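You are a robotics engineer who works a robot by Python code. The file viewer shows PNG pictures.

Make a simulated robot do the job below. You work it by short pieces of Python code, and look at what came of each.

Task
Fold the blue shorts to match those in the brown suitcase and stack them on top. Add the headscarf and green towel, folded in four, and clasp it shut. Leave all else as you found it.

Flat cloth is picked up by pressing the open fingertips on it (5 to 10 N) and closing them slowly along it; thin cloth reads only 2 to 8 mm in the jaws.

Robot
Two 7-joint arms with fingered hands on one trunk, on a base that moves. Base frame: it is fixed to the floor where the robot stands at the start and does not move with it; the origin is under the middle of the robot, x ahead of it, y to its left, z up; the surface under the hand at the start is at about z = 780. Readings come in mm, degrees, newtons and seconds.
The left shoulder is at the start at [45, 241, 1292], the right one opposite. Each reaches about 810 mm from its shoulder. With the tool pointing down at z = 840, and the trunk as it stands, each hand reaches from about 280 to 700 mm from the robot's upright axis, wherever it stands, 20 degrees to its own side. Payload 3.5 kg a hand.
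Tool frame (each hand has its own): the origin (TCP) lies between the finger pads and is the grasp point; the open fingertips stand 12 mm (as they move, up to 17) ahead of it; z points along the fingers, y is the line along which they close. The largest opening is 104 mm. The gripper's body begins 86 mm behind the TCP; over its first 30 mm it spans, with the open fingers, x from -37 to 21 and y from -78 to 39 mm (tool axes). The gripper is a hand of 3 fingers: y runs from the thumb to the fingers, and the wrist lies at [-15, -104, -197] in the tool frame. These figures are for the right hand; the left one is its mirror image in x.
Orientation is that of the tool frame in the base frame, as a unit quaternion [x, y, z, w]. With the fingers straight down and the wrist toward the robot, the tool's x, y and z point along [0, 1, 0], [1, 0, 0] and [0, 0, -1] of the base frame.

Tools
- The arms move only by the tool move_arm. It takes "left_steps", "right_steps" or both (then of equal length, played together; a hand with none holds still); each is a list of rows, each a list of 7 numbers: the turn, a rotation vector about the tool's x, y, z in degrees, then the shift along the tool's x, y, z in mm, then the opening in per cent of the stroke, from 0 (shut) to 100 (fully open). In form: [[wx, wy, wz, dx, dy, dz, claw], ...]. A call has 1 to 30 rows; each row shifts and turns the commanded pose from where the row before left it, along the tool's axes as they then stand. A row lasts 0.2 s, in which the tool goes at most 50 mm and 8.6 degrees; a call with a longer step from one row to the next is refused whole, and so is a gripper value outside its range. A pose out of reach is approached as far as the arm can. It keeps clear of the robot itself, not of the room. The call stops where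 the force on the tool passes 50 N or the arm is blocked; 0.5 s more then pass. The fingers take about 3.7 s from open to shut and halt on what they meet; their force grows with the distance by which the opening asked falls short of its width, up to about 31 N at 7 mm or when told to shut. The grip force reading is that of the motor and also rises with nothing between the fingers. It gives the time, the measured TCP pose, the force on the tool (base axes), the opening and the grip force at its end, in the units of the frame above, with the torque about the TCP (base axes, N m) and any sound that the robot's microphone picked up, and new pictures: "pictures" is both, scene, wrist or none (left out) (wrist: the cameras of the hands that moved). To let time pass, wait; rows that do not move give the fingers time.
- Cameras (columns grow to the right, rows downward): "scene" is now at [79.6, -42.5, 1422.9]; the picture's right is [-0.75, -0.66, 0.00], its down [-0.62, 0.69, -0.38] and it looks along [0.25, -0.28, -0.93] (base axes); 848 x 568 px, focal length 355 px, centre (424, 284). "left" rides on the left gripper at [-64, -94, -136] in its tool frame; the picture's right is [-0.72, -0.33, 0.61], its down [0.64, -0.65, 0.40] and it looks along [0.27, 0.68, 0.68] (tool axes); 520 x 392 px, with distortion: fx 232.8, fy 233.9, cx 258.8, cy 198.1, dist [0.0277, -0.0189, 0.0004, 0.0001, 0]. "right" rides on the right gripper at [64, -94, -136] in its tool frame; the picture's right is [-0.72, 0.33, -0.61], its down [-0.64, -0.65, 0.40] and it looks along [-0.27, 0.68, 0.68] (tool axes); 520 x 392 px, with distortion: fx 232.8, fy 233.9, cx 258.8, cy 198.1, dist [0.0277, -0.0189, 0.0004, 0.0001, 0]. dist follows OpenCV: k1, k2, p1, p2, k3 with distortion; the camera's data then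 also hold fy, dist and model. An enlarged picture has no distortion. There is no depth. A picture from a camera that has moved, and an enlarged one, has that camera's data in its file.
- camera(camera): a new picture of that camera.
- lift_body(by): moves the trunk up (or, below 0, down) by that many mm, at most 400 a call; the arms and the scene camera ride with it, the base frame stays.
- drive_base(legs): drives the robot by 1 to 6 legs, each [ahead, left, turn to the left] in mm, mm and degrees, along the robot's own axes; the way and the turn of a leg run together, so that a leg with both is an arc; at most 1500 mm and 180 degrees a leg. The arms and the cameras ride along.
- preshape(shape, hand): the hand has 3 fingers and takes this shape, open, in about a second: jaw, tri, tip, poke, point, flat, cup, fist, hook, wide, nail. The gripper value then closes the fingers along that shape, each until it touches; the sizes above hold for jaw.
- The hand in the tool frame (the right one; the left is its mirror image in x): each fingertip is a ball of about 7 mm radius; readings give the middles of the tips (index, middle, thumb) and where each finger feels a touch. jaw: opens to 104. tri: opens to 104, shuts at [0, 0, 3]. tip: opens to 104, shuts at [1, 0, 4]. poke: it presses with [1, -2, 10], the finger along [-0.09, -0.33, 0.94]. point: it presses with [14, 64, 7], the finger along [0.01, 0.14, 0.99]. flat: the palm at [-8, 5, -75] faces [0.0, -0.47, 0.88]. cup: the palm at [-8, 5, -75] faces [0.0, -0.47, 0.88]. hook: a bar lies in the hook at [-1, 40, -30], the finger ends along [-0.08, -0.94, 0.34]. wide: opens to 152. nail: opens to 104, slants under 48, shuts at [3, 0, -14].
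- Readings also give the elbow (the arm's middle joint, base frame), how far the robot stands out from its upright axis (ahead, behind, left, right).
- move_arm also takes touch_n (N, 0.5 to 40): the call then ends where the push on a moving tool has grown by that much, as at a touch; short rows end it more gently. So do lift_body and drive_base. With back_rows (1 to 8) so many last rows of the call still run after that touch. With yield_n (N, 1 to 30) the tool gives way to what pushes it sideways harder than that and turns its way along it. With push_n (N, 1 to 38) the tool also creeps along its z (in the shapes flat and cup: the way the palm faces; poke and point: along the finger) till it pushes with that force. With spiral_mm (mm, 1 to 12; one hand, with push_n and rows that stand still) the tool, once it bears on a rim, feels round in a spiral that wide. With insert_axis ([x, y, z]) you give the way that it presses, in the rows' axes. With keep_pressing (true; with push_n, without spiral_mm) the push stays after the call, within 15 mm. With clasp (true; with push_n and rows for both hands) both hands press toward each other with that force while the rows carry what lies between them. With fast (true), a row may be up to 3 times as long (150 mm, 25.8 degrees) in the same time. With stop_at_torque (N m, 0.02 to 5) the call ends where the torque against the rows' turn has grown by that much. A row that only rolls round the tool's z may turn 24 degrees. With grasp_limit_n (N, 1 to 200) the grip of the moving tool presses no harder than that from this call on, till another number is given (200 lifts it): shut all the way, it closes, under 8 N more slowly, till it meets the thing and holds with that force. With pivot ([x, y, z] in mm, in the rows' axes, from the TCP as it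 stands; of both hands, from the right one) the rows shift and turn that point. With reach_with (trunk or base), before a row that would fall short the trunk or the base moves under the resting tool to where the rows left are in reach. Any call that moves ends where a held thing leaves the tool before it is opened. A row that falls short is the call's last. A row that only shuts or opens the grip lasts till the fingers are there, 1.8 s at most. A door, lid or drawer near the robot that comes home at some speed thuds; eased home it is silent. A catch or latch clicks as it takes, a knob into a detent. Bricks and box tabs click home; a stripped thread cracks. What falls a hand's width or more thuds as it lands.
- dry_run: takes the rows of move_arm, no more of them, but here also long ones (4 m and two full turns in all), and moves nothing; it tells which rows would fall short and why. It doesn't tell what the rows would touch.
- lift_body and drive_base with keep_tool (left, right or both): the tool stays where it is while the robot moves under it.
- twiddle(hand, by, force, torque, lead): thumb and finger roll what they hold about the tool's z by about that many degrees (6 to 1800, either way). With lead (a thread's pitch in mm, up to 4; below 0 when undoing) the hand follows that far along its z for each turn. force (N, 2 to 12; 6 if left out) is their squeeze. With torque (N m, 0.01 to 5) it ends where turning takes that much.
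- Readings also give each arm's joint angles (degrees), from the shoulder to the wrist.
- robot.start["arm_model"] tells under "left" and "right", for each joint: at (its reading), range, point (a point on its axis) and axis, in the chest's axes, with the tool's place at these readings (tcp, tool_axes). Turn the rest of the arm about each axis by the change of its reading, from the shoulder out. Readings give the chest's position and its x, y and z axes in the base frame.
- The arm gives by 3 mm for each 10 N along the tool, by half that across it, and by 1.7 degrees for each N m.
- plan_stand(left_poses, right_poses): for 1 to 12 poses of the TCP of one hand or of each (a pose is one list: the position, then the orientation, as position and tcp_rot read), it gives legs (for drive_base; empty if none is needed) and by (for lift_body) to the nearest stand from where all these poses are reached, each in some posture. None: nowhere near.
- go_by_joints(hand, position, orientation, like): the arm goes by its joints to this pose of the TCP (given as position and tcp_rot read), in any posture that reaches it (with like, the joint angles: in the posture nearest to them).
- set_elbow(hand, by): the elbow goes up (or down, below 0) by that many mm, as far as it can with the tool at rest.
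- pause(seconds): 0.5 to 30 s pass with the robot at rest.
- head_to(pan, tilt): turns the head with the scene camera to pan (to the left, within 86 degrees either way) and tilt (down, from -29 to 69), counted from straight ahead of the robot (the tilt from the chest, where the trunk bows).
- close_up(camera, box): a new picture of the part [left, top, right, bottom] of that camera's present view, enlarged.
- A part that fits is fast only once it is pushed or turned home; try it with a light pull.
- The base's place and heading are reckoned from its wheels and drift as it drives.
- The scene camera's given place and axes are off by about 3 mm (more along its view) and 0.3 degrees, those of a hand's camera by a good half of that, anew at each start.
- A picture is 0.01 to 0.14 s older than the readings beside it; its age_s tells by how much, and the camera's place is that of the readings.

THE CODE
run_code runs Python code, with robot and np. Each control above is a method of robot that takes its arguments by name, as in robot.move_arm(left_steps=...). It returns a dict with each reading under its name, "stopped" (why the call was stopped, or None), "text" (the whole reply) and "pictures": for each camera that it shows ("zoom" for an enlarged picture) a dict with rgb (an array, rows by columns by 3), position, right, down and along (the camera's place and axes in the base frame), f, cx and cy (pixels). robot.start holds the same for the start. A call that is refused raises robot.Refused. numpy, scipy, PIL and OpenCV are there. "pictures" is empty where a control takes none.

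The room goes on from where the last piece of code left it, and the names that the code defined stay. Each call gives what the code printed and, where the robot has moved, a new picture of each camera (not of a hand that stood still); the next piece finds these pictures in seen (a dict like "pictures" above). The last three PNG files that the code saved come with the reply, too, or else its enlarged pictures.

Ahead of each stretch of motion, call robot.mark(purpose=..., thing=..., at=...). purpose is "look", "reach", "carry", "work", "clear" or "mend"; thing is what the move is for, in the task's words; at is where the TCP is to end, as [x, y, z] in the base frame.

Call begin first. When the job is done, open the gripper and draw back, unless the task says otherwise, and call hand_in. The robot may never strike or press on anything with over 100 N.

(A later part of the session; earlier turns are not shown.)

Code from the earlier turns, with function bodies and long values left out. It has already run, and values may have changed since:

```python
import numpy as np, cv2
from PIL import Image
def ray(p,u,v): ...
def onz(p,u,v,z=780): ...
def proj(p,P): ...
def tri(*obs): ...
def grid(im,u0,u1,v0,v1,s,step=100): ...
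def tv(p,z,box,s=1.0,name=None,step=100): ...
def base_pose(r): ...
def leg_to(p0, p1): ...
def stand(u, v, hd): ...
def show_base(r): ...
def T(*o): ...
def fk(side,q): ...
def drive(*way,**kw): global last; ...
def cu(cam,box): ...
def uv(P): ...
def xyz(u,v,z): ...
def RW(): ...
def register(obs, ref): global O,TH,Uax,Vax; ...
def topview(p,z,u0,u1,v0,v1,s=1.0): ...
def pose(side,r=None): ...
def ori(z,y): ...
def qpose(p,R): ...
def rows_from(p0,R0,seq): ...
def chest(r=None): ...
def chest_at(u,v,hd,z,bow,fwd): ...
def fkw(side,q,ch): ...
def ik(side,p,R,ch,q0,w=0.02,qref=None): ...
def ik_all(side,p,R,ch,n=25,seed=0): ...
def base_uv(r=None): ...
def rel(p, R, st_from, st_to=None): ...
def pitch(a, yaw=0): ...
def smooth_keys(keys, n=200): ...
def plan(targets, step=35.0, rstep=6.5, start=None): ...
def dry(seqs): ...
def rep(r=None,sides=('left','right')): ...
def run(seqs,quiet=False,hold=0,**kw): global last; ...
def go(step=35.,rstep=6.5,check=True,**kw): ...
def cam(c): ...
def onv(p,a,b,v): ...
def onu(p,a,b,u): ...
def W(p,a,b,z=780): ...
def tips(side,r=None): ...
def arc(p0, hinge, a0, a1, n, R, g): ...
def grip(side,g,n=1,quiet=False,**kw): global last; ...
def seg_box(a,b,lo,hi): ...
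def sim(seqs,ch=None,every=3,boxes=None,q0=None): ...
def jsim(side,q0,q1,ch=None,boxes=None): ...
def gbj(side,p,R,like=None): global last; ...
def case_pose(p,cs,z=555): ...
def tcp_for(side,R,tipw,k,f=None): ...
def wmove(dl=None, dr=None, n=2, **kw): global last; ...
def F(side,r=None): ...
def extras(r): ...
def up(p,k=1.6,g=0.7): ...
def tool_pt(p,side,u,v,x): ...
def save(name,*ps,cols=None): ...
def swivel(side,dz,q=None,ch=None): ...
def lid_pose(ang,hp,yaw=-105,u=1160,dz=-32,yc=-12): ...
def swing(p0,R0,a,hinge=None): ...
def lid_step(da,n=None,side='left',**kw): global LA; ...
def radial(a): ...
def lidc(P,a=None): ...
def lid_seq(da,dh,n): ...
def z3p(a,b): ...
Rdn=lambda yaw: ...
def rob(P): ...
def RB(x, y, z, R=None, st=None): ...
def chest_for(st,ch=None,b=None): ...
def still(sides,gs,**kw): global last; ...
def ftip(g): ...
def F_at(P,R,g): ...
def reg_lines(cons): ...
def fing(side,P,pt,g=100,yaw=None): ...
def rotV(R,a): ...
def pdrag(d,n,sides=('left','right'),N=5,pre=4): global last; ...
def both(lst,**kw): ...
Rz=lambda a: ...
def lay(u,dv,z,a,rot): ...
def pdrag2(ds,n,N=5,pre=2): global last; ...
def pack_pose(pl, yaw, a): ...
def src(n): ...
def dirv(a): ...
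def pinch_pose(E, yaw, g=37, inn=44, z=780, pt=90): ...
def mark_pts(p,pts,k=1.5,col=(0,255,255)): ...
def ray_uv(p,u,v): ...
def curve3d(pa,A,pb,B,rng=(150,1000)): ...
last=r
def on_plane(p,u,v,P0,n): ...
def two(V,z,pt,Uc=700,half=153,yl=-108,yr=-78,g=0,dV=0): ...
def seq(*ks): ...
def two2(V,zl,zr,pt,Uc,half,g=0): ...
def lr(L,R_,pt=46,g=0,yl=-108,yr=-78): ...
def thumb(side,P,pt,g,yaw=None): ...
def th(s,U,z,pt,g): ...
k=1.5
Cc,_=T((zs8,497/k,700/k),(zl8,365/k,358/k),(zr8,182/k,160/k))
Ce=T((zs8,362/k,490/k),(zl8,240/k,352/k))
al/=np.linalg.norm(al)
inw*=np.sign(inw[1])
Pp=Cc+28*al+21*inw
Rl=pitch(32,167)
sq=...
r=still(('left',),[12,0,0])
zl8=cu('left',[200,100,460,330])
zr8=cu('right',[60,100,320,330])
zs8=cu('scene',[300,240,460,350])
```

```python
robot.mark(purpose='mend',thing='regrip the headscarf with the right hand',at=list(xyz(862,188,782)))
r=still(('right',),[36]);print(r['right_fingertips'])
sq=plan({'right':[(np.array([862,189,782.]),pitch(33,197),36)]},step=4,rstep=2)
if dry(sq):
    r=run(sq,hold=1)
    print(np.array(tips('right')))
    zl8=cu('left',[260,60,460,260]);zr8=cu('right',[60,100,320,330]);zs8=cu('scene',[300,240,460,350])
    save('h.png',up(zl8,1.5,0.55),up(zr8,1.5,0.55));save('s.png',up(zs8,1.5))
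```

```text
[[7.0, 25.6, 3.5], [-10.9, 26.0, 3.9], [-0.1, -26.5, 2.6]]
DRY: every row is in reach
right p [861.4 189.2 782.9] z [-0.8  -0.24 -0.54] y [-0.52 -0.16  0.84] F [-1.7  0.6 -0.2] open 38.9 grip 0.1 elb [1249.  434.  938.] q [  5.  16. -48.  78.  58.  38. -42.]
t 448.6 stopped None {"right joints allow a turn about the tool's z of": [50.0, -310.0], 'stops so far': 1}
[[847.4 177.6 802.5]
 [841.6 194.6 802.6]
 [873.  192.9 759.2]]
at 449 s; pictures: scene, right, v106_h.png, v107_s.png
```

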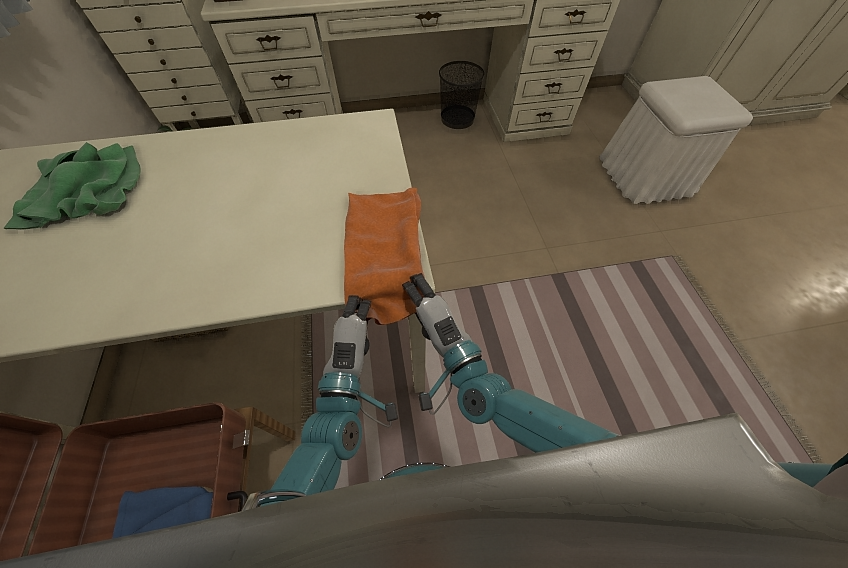

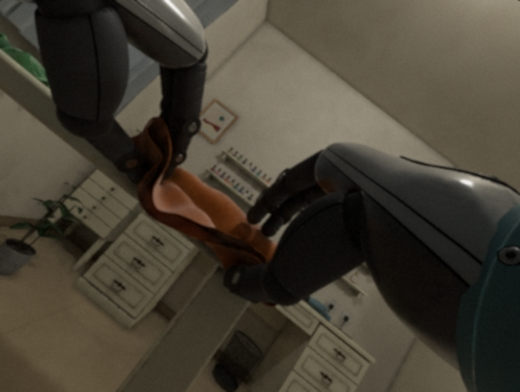

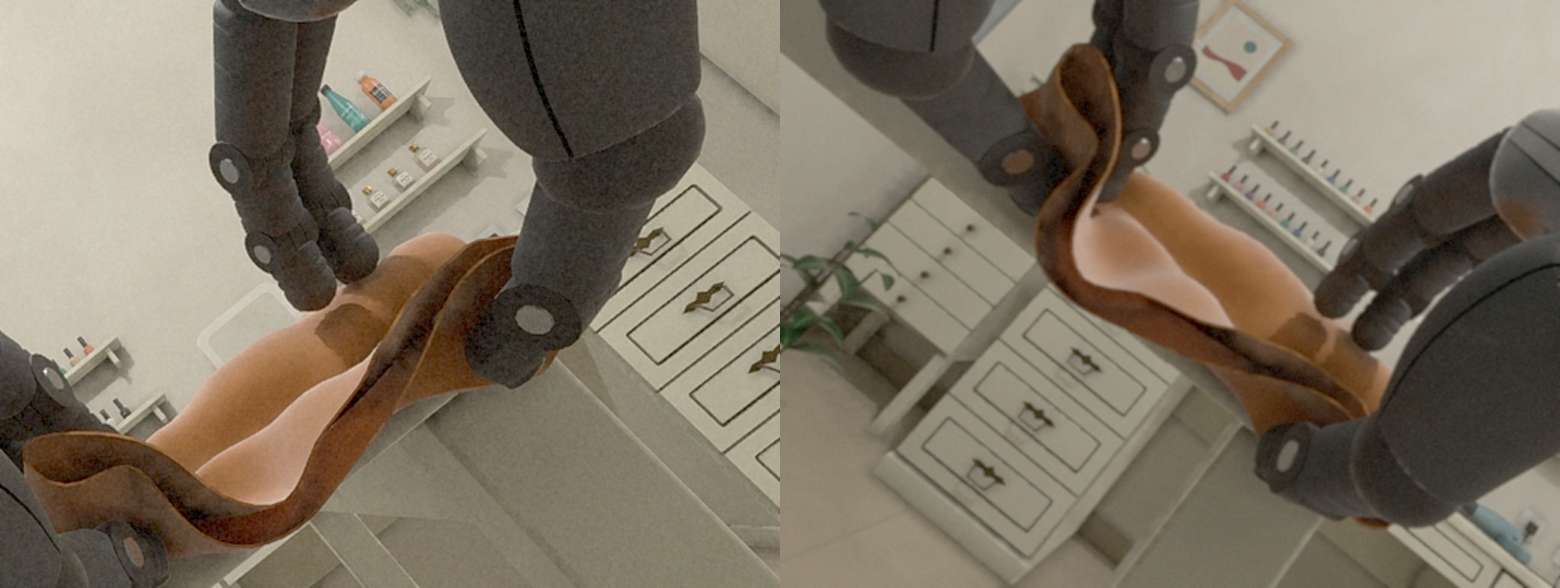

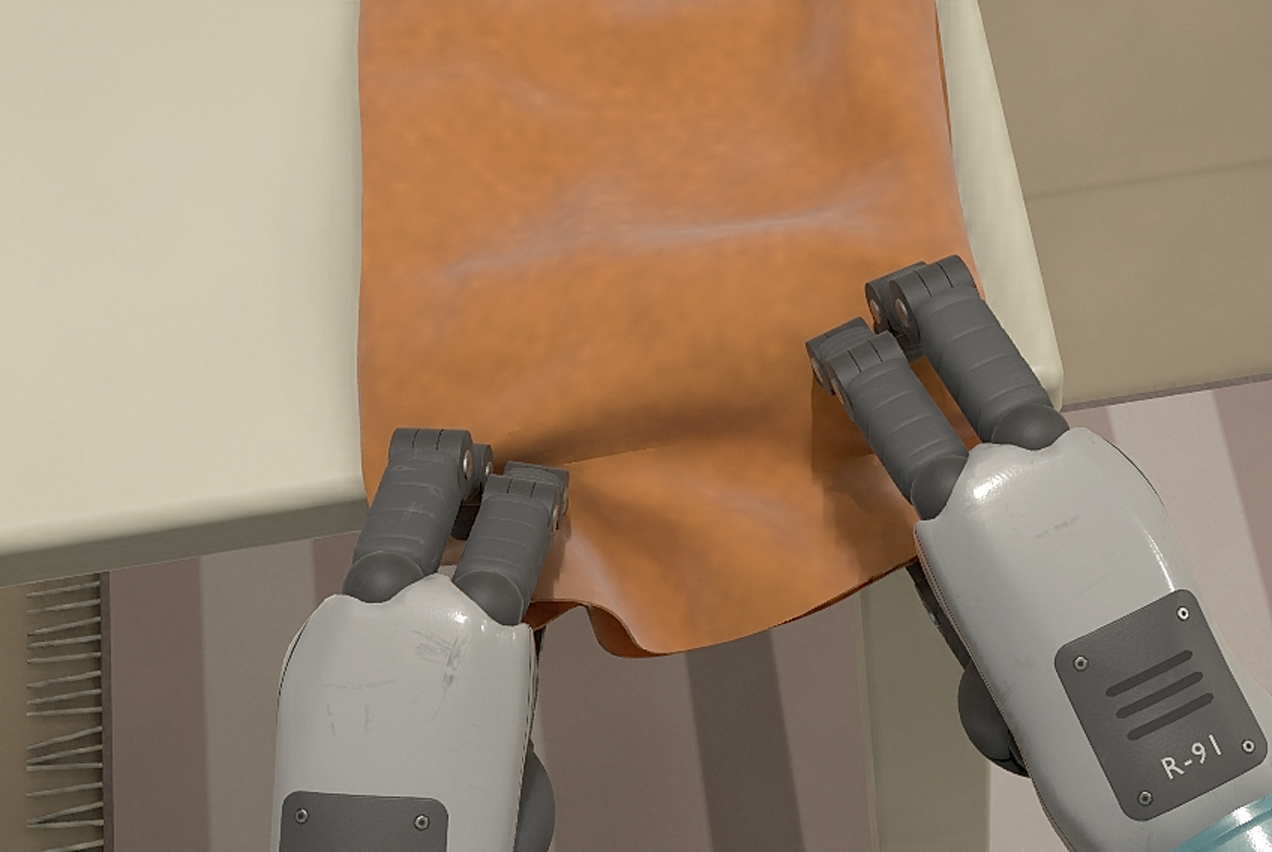

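```python
r=still(('right',),[0,0]);rep(r)
print(np.array(tips('right')),r['left_fingertips'],r['right_fingertips'])
zl8=cu('left',[260,60,460,260]);zr8=cu('right',[60,100,320,330]);zs8=cu('scene',[300,170,480,350])
save('h.png',up(zl8,1.5,0.55),up(zr8,1.5,0.55));save('s.png',up(zs8,1.5))
```

```text
left p [867.1  93.4 779. ] z [-0.83  0.19 -0.53] y [-0.51  0.12  0.85] F [ 2.3 -1.9  0.3] open 3.2 grip 30.7 elb [1295.  -84.  934.] q [ -5.  -2. -24.  75.  20.  32. -25.]
right p [861.7 189.3 784.4] z [-0.81 -0.24 -0.54] y [-0.52 -0.16  0.84] F [-1.4  1.8  4.1] open 0.0 grip 31.5 elb [1250.  435.  938.] q [  5.  16. -48.  79.  58.  38. -43.]
t 451.4 stopped None {'left_mean force': [1.05, -2.63, 0.34], 'right_mean force': [-0.98, 1.4, 1.44], "right joints allow a turn about the tool's z of": [50.0, -310.0], 'stops so far': 1}
[[857.3 181.7 785.1]
 [852.  196.7 787.9]
 [861.9 189.  776.4]] [[-7.1, 9.6, 4.6], [10.0, 5.4, 2.8], [-2.2, -4.2, 1.5]] [[6.0, 4.1, 5.1], [-9.9, 6.8, 4.2], [0.3, -6.8, 4.2]]
at 451 s; pictures: scene, right, v108_h.png, v109_s.png
```

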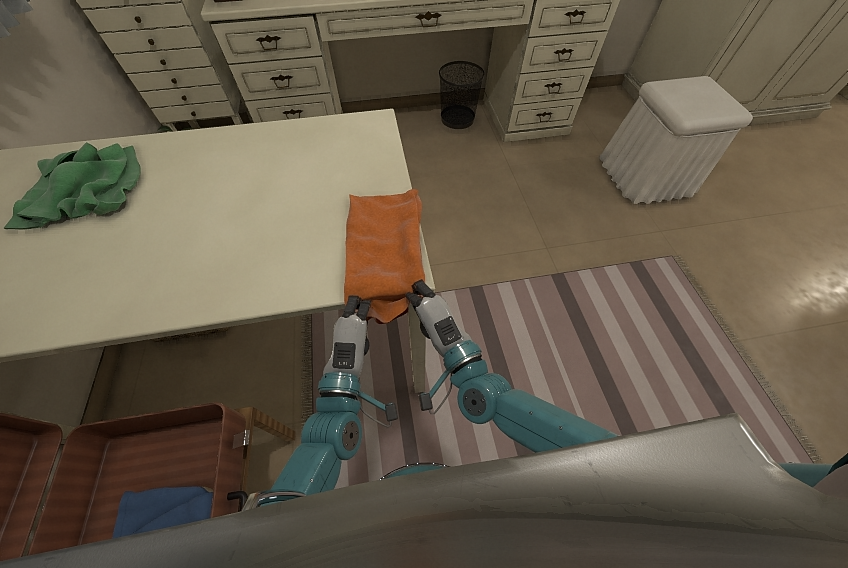

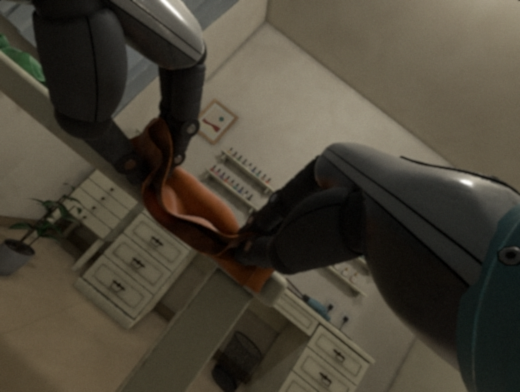

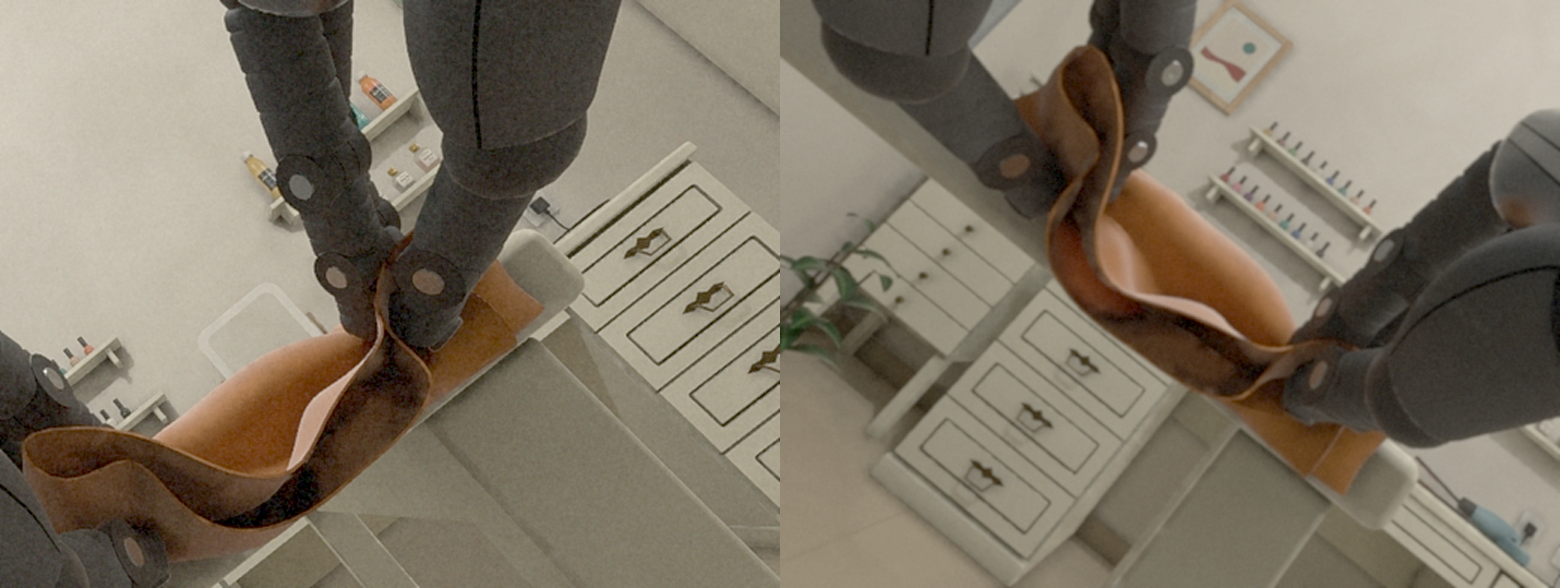

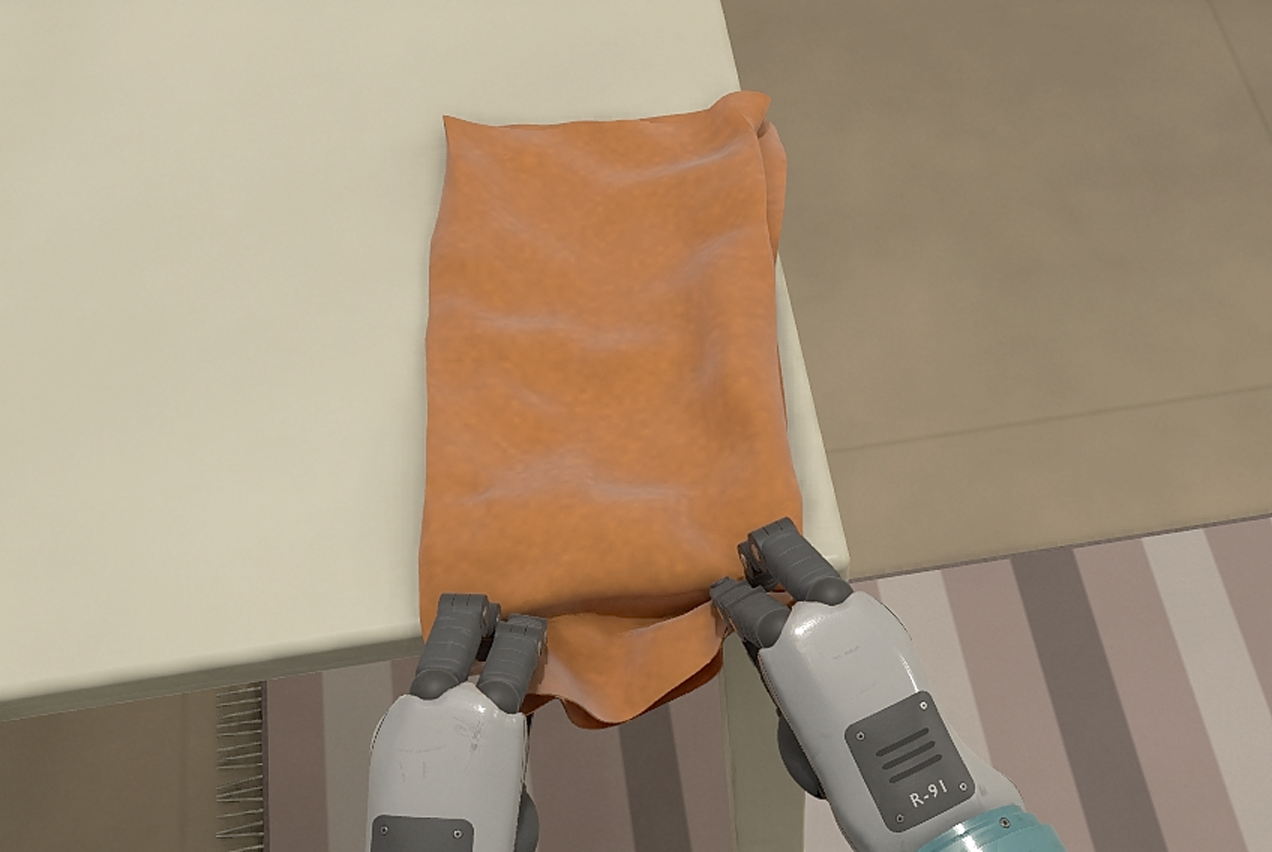

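```python
pl,Rl=pose('left');pr,Rr=pose('right')
tl=RB(490,51,1075,pitch(48,-18));tr=RB(490,-51,1075,pitch(48,20))
sq=plan({'left':[(pl+[4,-2,30],Rl,0),(pl+[-5,-6,140],pitch(42,164),0),(*tl,0)],'right':[(pr+[6,1,28],Rr,0),(pr+[0,0,135],pitch(42,199),0),(*tr,0)]},step=22,rstep=4)
sim(sq,every=0)
if dry(sq):
    robot.mark(purpose='carry',thing='headscarf',at=list(xyz(*tl[0])))
    r=run(sq,hold=1)
    save('s.png',up(cu('scene',[230,60,530,330]),1.5))
    save('h.png',up(cu('left',[220,60,520,392]),1.5,0.55),up(cu('right',[0,60,300,392]),1.5,0.55))
```

```text
left min clear 191 max err 0.0 min margin 1 q end [  7. -22. -16. 135.  -5. -64. -18.] elbow [1229.   13.  959.]
right min clear 186 max err 0.0 min margin 1 q end [  8. -22. -15. 135.  -1. -65. -21.] elbow [1227.  254.  959.]
DRY: left hand would fall short: row 14 (row 14: joint 5 at its end (1 is at the shoulder); short by 22.0 mm and 1.0 degrees; another posture of the arm reaches the last pose; with reach_with the robot looks for a place from which the rows are in reach) right hand would fall short: row 13, 14 (row 13: joint 5 at its end (1 is at the shoulder); short by 7.0 mm and 1.0 degrees; another posture of the arm reaches the last pose; with reach_with the robot looks for a place from which the rows are in reach)
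at 451 s; pictures: scene
```

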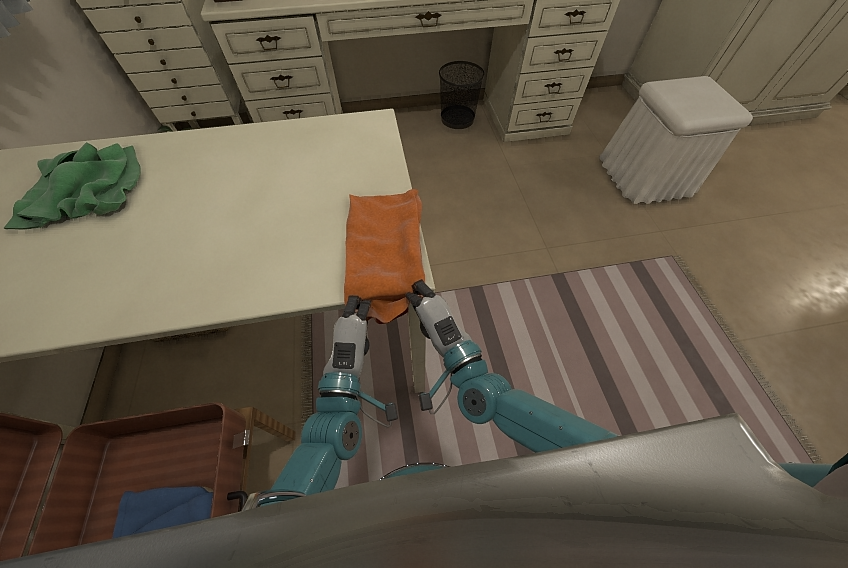

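```python
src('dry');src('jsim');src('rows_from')
def dry_txt(seqs):
    rows={s+'_steps':rows_from(*pose(s),q) for s,q in seqs.items()}
    return robot.dry_run(**rows)
o=dry_txt({'left':sq['left'][:6]});print(o)
```

```text
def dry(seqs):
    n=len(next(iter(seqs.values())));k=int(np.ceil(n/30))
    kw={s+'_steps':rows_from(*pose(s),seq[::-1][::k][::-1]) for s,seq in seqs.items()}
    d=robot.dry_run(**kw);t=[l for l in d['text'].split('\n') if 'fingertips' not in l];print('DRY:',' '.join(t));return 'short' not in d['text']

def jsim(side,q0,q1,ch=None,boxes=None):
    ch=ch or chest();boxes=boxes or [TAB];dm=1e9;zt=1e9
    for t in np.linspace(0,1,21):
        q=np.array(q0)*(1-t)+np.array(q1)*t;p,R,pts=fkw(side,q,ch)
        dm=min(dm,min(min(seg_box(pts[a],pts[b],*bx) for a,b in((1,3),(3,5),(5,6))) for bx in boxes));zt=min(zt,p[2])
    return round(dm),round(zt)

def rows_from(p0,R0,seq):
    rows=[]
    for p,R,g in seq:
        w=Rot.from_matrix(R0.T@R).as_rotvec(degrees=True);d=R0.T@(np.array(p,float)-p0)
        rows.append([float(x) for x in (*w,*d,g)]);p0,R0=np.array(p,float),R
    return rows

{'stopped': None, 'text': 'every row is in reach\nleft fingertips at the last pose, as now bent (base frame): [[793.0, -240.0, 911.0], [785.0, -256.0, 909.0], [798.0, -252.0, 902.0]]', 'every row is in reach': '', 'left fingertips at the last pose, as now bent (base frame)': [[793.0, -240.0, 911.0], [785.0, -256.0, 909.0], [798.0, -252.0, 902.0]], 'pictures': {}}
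at 451 s; pictures: scene
```

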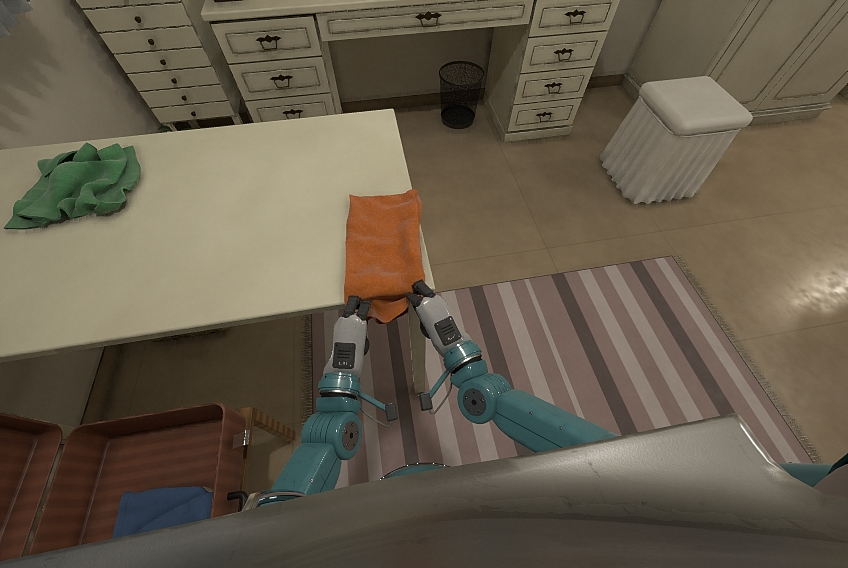

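```python
def lift_seq(yl,yr,z=1075):
    tl=RB(490,51,z,pitch(48,-22));tr=RB(490,-51,z,pitch(48,24))
    return plan({'left':[(pl+[4,-2,30],pitch(33,180-yl),0),(pl+[-5,-6,140],pitch(42,180-yl),0),(*tl,0)],'right':[(pr+[6,1,28],pitch(34,180+yr),0),(pr+[0,0,135],pitch(42,180+yr),0),(*tr,0)]},step=22,rstep=5)
for y in (20,24,28,32,36,42):
    s=lift_seq(y,y)
    print(y,[('short' not in dry_txt({h:s[h]})['text']) for h in('left','right')])
for s in('left','right'):
    q=np.array(last[s+'_joint angles']);pts=fkw(s,q,chest())[2];d=pts[5]-pts[3];print(s,pts.round(0),np.degrees(np.arctan2(d[1],d[0])))
```

```text
20 [False, True]
24 [False, True]
28 [True, True]
32 [True, True]
36 [True, True]
42 [True, True]
left [[1263.  -41. 1235.]
 [1263. -108. 1235.]
 [1280. -104. 1146.]
 [1295.  -84.  935.]
 [1234.  -50.  872.]
 [1080.   29.  795.]
 [1027.   41.  800.]] 152.10779528262864
right [[1265.  306. 1235.]
 [1266.  373. 1235.]
 [1267.  398. 1148.]
 [1250.  435.  939.]
 [1195.  390.  878.]
 [1070.  269.  803.]
 [1017.  253.  807.]] -137.3224262873448
at 451 s; pictures: scene
```

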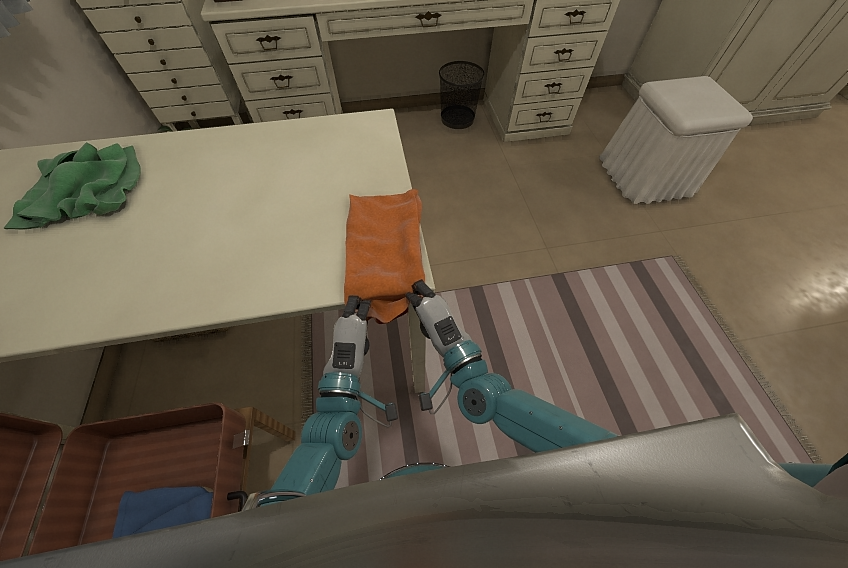

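```python
sq=lift_seq(30,37)
if dry(sq):
    robot.mark(purpose='carry',thing='headscarf',at=list(xyz(*sq['left'][-1][0])))
    r=run(sq,hold=1)
    save('s.png',up(cu('scene',[230,60,530,330]),1.5))
    save('h.png',up(cu('left',[220,60,520,392]),1.5,0.55),up(cu('right',[0,60,300,392]),1.5,0.55))
```

```text
DRY: every row is in reach
left p [ 832.3   85.6 1075. ] z [-0.62  0.26 -0.74] y [-0.68  0.28  0.67] F [ 1.3 -1.2  0.1] open 2.9 grip 31.1 elb [1168. -132.  948.] q [ 19.   7. -28. 135.  -2. -66.  14.]
right p [ 831.9  186.9 1073.1] z [-0.61 -0.27 -0.74] y [-0.68 -0.3   0.67] F [-1.4  0.8 -0.9] open 0.0 grip 31.1 elb [1183.  378.  943.] q [ 17.   3. -23. 135.   4. -64.   5.]
t 455.5 stopped None {"left joints allow a turn about the tool's z of": [320.0, -10.0], "right joints allow a turn about the tool's z of": [10.0, -320.0], 'stops so far': 1}
at 456 s; pictures: scene, right, left, v110_s.png, v111_h.png
```

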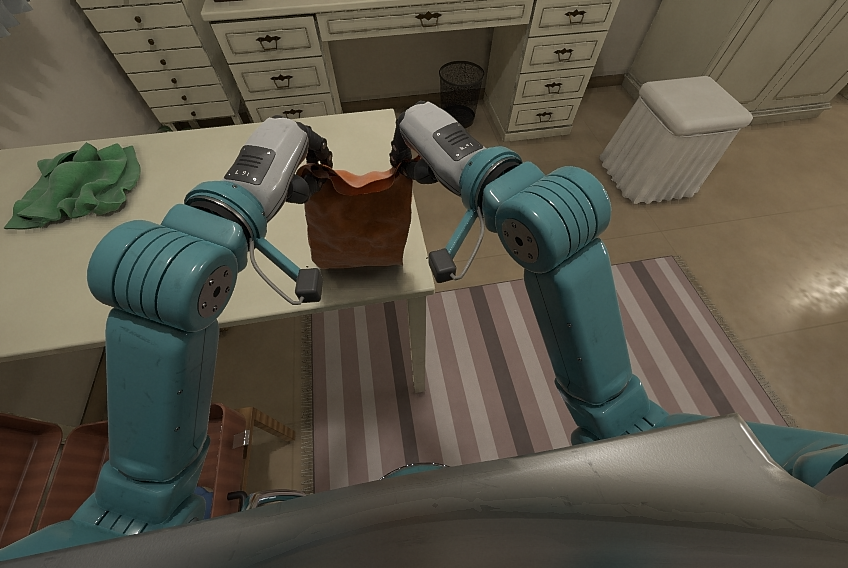

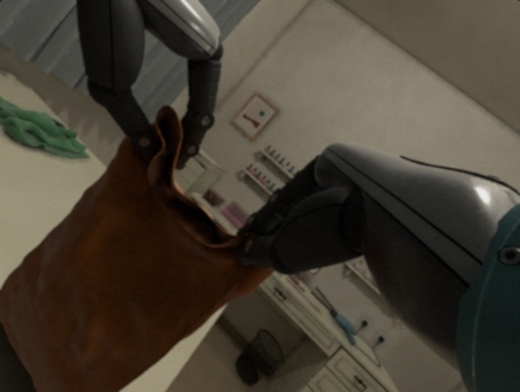

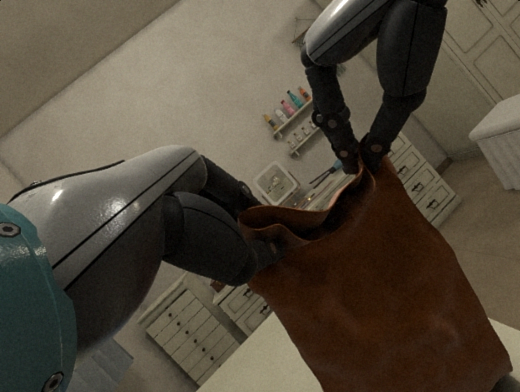

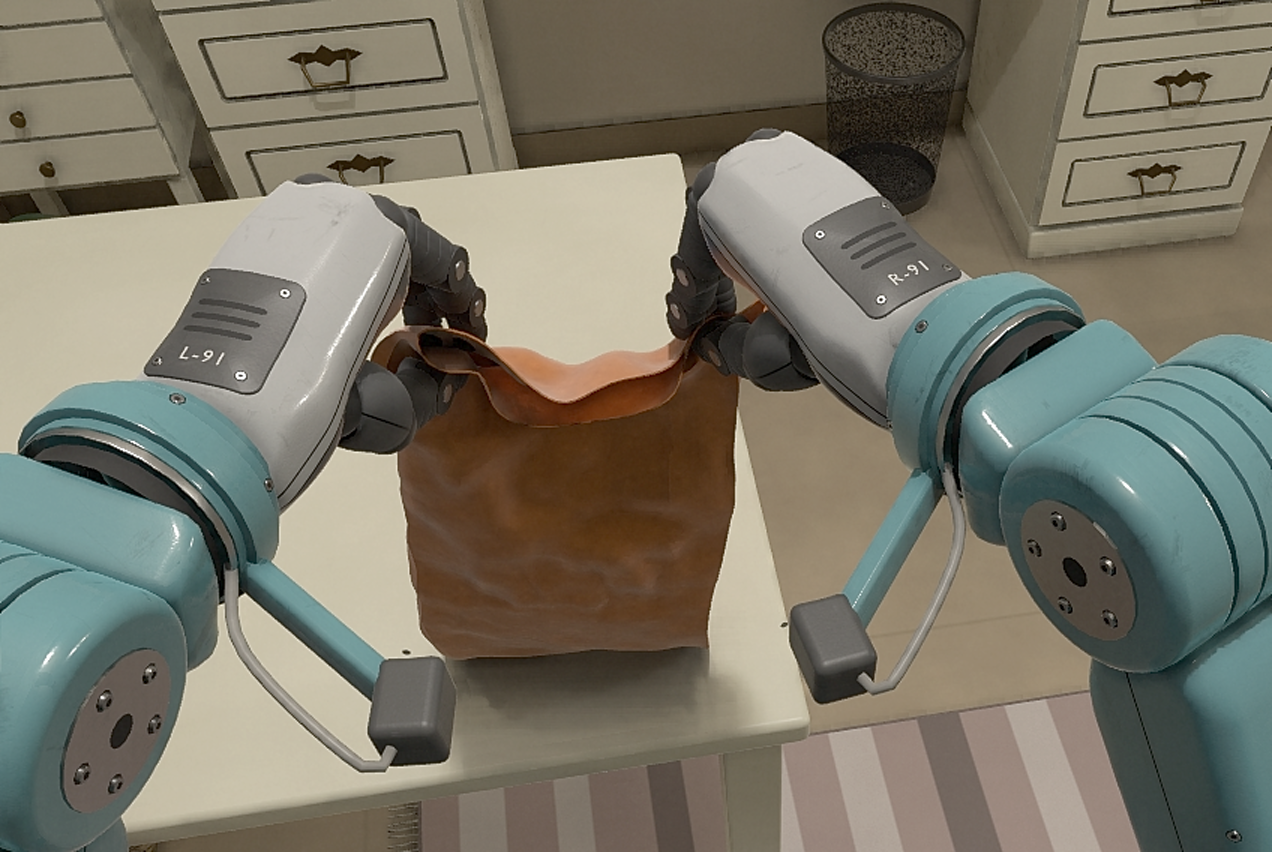

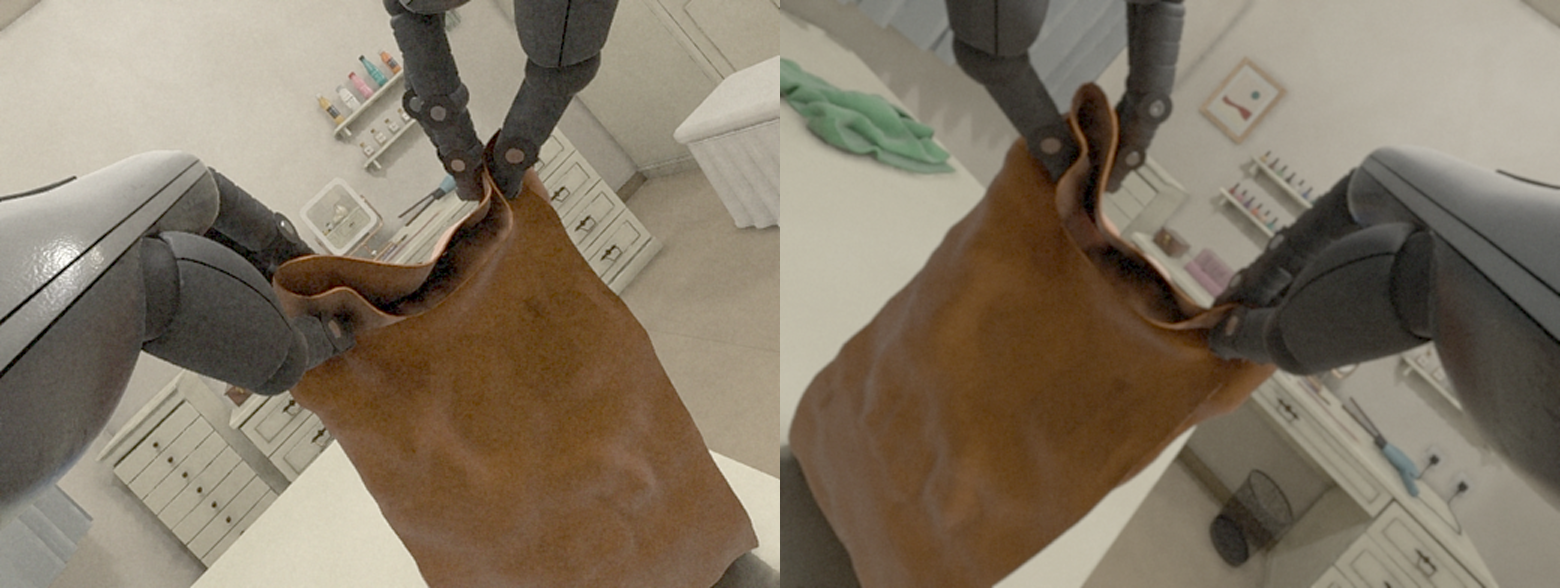

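```python
Ks=(1278,88,-90)
robot.mark(purpose='carry',thing='headscarf',at=list(xyz(1329,-400,915)))
r=drive((1395,135,-172),Ks)
if not r['stopped']:
    r=robot.lift_body(by=-160);last=r;rep(r);print(chest(),base_uv())
    ps=cam('scene');save('s.png',up(ps,1.6))
```

```text
base uv [1280.    87.9] hd -86.2 stopped None
left p [1364.2 -396.1  952.8] z [-0.21 -0.64 -0.74] y [-0.23 -0.7   0.67] F [ 1.1  1.1 -0.1] open 2.6 grip 30.8 elb [1552.  -57.  815.] q [ 20.   6. -30. 143.  -5. -69.  12.]
right p [1263.2 -405.1  950.8] z [ 0.32 -0.59 -0.74] y [ 0.35 -0.66  0.67] F [ 0.6 -0.3  0. ] open 0.0 grip 31.1 elb [1054.  -79.  812.] q [ 18.   2. -25. 142.   0. -68.   4.]
t 462.6 stopped None {'right hand out of reach, approached as far as the arm can': 'row 1', 'stops so far': 1}
(array([1286.5,   11.2, 1114.3]), array([[ 0.1,  1. ,  0. ],
       [-1. ,  0.1, -0.2],
       [-0.2,  0. ,  1. ]])) [1280.    87.9  -86.2]
at 463 s; pictures: scene, right, left, v112_s.png
```

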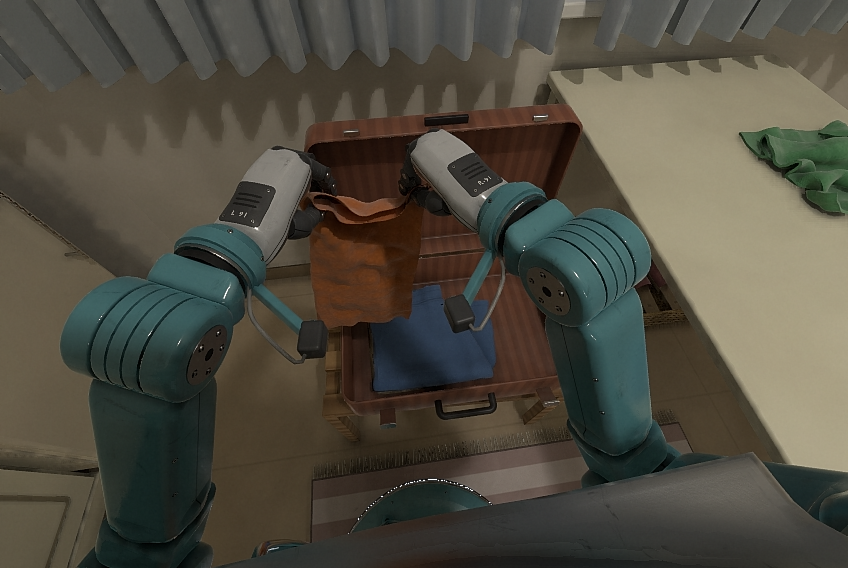

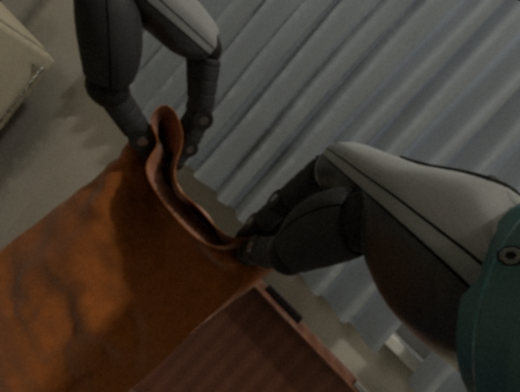

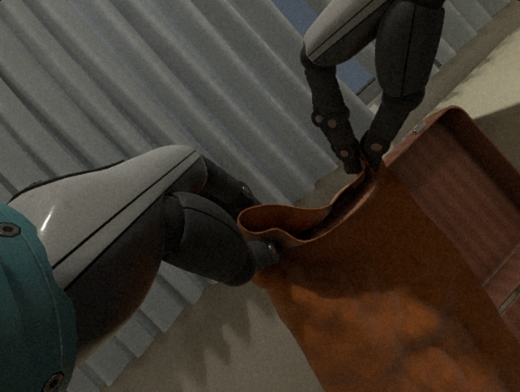

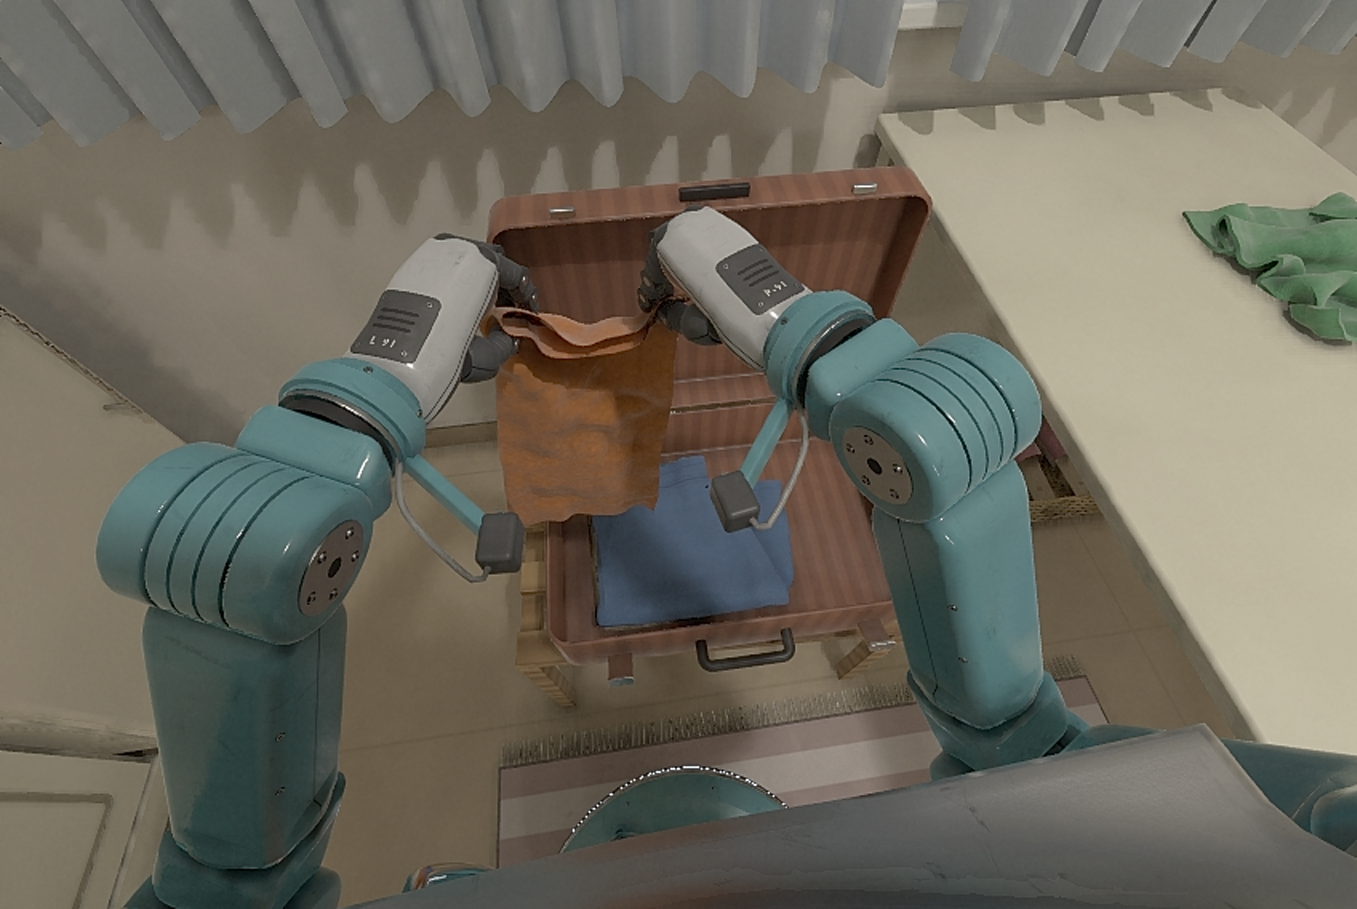

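```python
k=1.6
A=[W(ps,880/k,116/k),W(ps,1020/k,325/k),W(ps,1265/k,730/k),W(ps,1236/k,89/k)];print(A)
reg_lines([(A[0],0,841),(A[1],0,841),(A[2],0,841),(A[0],1,-957),(A[3],1,-953),(A[3],0,226)])
print(base_uv());rep()
Image.fromarray(np.hstack([tv(ps,435,(880,1480,-700,-220),1.5,step=50),tv(ps,499,(880,1480,-700,-220),1.5,step=50)])).save('tv.png')
pl=pose('left')[0];pr=pose('right')[0];e=(pr-pl);e[2]=0;e/=np.linalg.norm(e);n=np.cross(e,[0,0,1])
zs9=cu('scene',[290,180,450,340]);save('s.png',up(zs9,1.5))
for a in [(520,527),(655,510)]:
    P=on_plane(ps,a[0]/k,a[1]/k,(pl+pr)/2,n);print(a,P,round((P-pl)@e))
```

```text
[array([ 872.7, -967.6,  780. ]), array([ 844.6, -514.9,  780. ]), array([838. , -93.8, 780. ]), array([ 269.7, -987.1,  780. ])]
rot -2.67 shift [10.7 10.6] res [-2.7 -9.7  3.3 -2.3  2.3  9.1]
TH -24.29 O [-44.5  22.2   0. ] res [array([-0., -0.]), array([0., 0.])]
[1294.3   76.1  -88.9]
left p [1355.9 -411.3  952.8] z [-0.24 -0.63 -0.74] y [-0.27 -0.69  0.67] F [ 1.2  1.1 -0.1] open 2.6 grip 30.8 elb [1559.  -81.  815.] q [ 20.   6. -30. 143.  -5. -69.  12.]
right p [1254.6 -415.6  950.8] z [ 0.29 -0.6  -0.74] y [ 0.32 -0.67  0.67] F [ 0.6 -0.3  0. ] open 0.0 grip 31.1 elb [1060.  -80.  812.] q [ 18.   2. -25. 142.   0. -68.   4.]
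t 462.6 stopped None {'right hand out of reach, approached as far as the arm can': 'row 1', 'stops so far': 1}
(520, 527) [1428.8 -408.3  639.5] -73
(655, 510) [1268.5 -415.   621.9] 87
at 464 s; pictures: tv.png, v113_s.png
```

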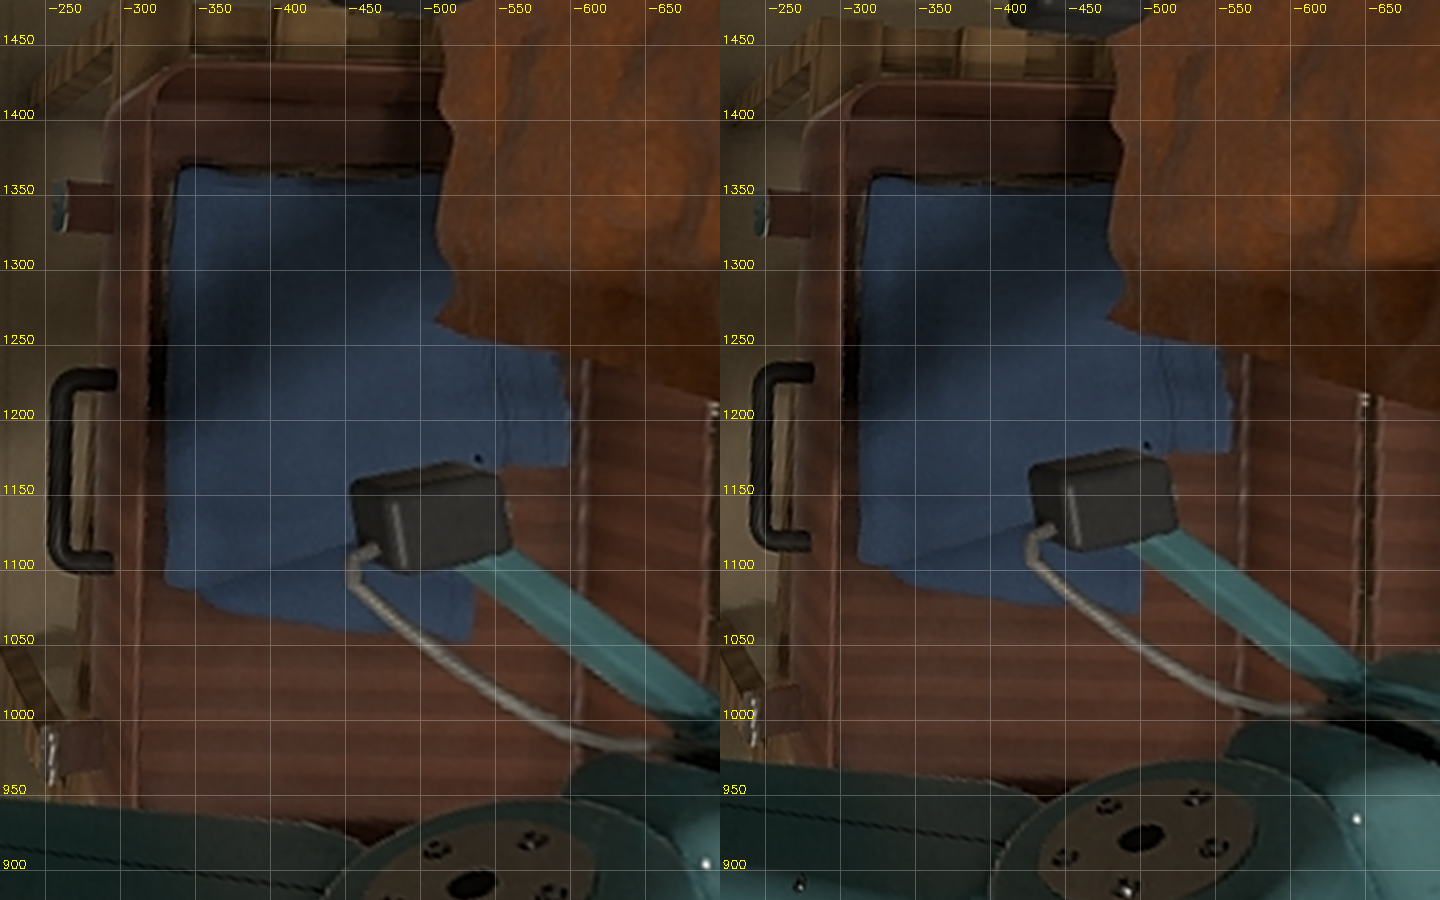

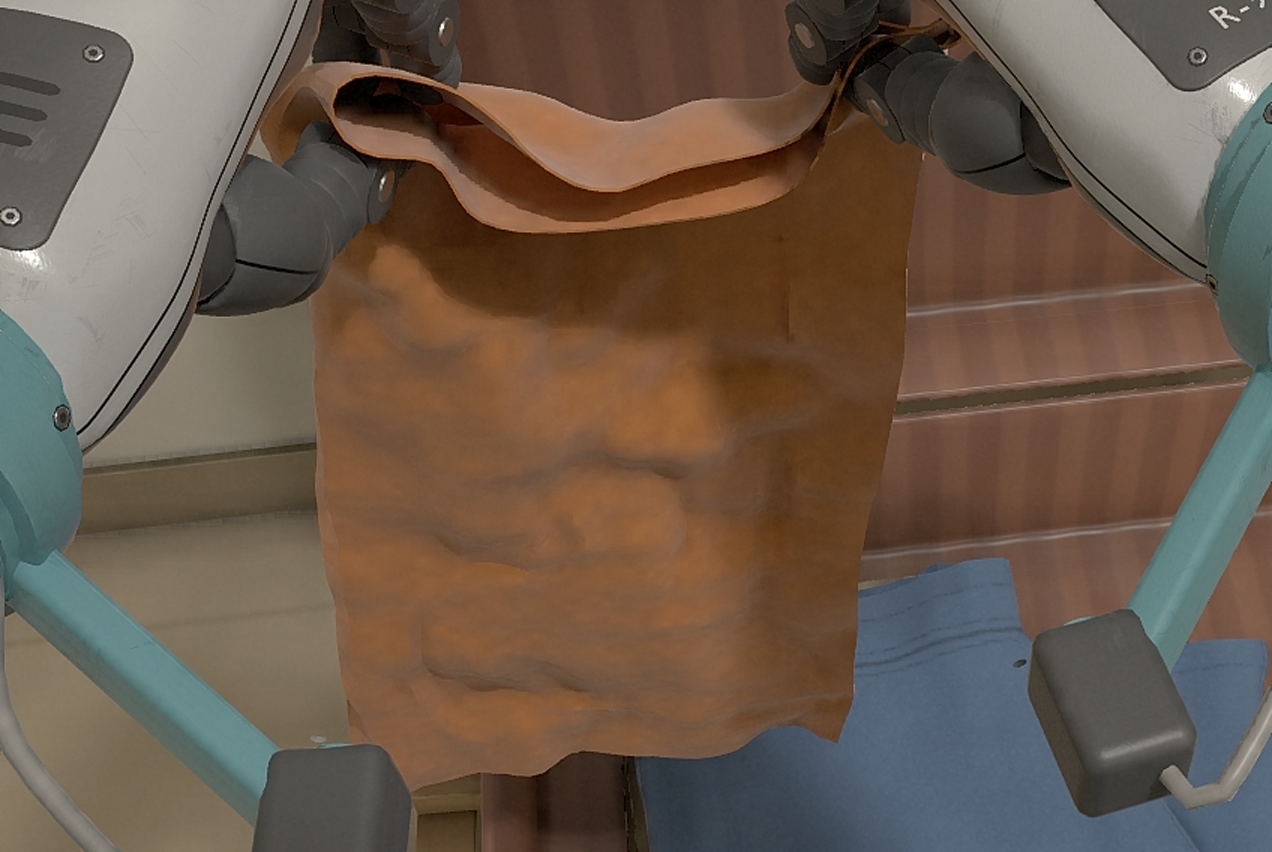

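```python
def kp(V,z,pt,phi=90,Uc=1262,half=51,sk=6.5,g=0,yw=22):
    # phi: direction of the cloth at the hands (90 up, 0 toward the robot)
    d=np.array([0,np.cos(np.radians(phi)),np.sin(np.radians(phi))])
    return {'left':(np.array([Uc+half,V,z])-sk*d,pitch(pt,-90-yw),g),'right':(np.array([Uc-half,V,z])+sk*d,pitch(pt,-90+yw),g)}
sq=plan(seq(kp(-385,880,55),kp(-362,842,60)),step=16,rstep=3)
qq=sim(sq,every=0)
if dry(sq):
    robot.mark(purpose='carry',thing='headscarf',at=list(xyz(1313,-362,780)))
    r=run(sq)
    r=robot.lift_body(by=-55);last=r;rep(r);print(chest()[0])
    r=robot.pause(seconds=0.6);last=r
    zs9=cu('scene',[330,240,520,400]);save('s.png',up(zs9,1.5))
    zl9=cam('left');zr9=cam('right');save('h.png',up(zl9,1.5,0.55),up(zr9,1.5,0.55))
```

```text
left min clear 557 max err 0.0 min margin 2 q end [  6.   5. -39. 135. -17. -62.  15.] elbow [1546.   -6.  807.]
right min clear 99 max err 11.4 min margin 1 q end [ 13.  30. -38. 143.  -9. -63.  34.] elbow [921. -53. 841.]
DRY: right hand would fall short: row 3, 5 (row 3: joint 4 at its end (1 is at the shoulder); short by 7.0 mm and 1.0 degrees; the last pose is in reach with the trunk moved by 50.0 mm; with reach_with the robot looks for a place from which the rows are in reach)
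at 464 s; pictures: scene
```

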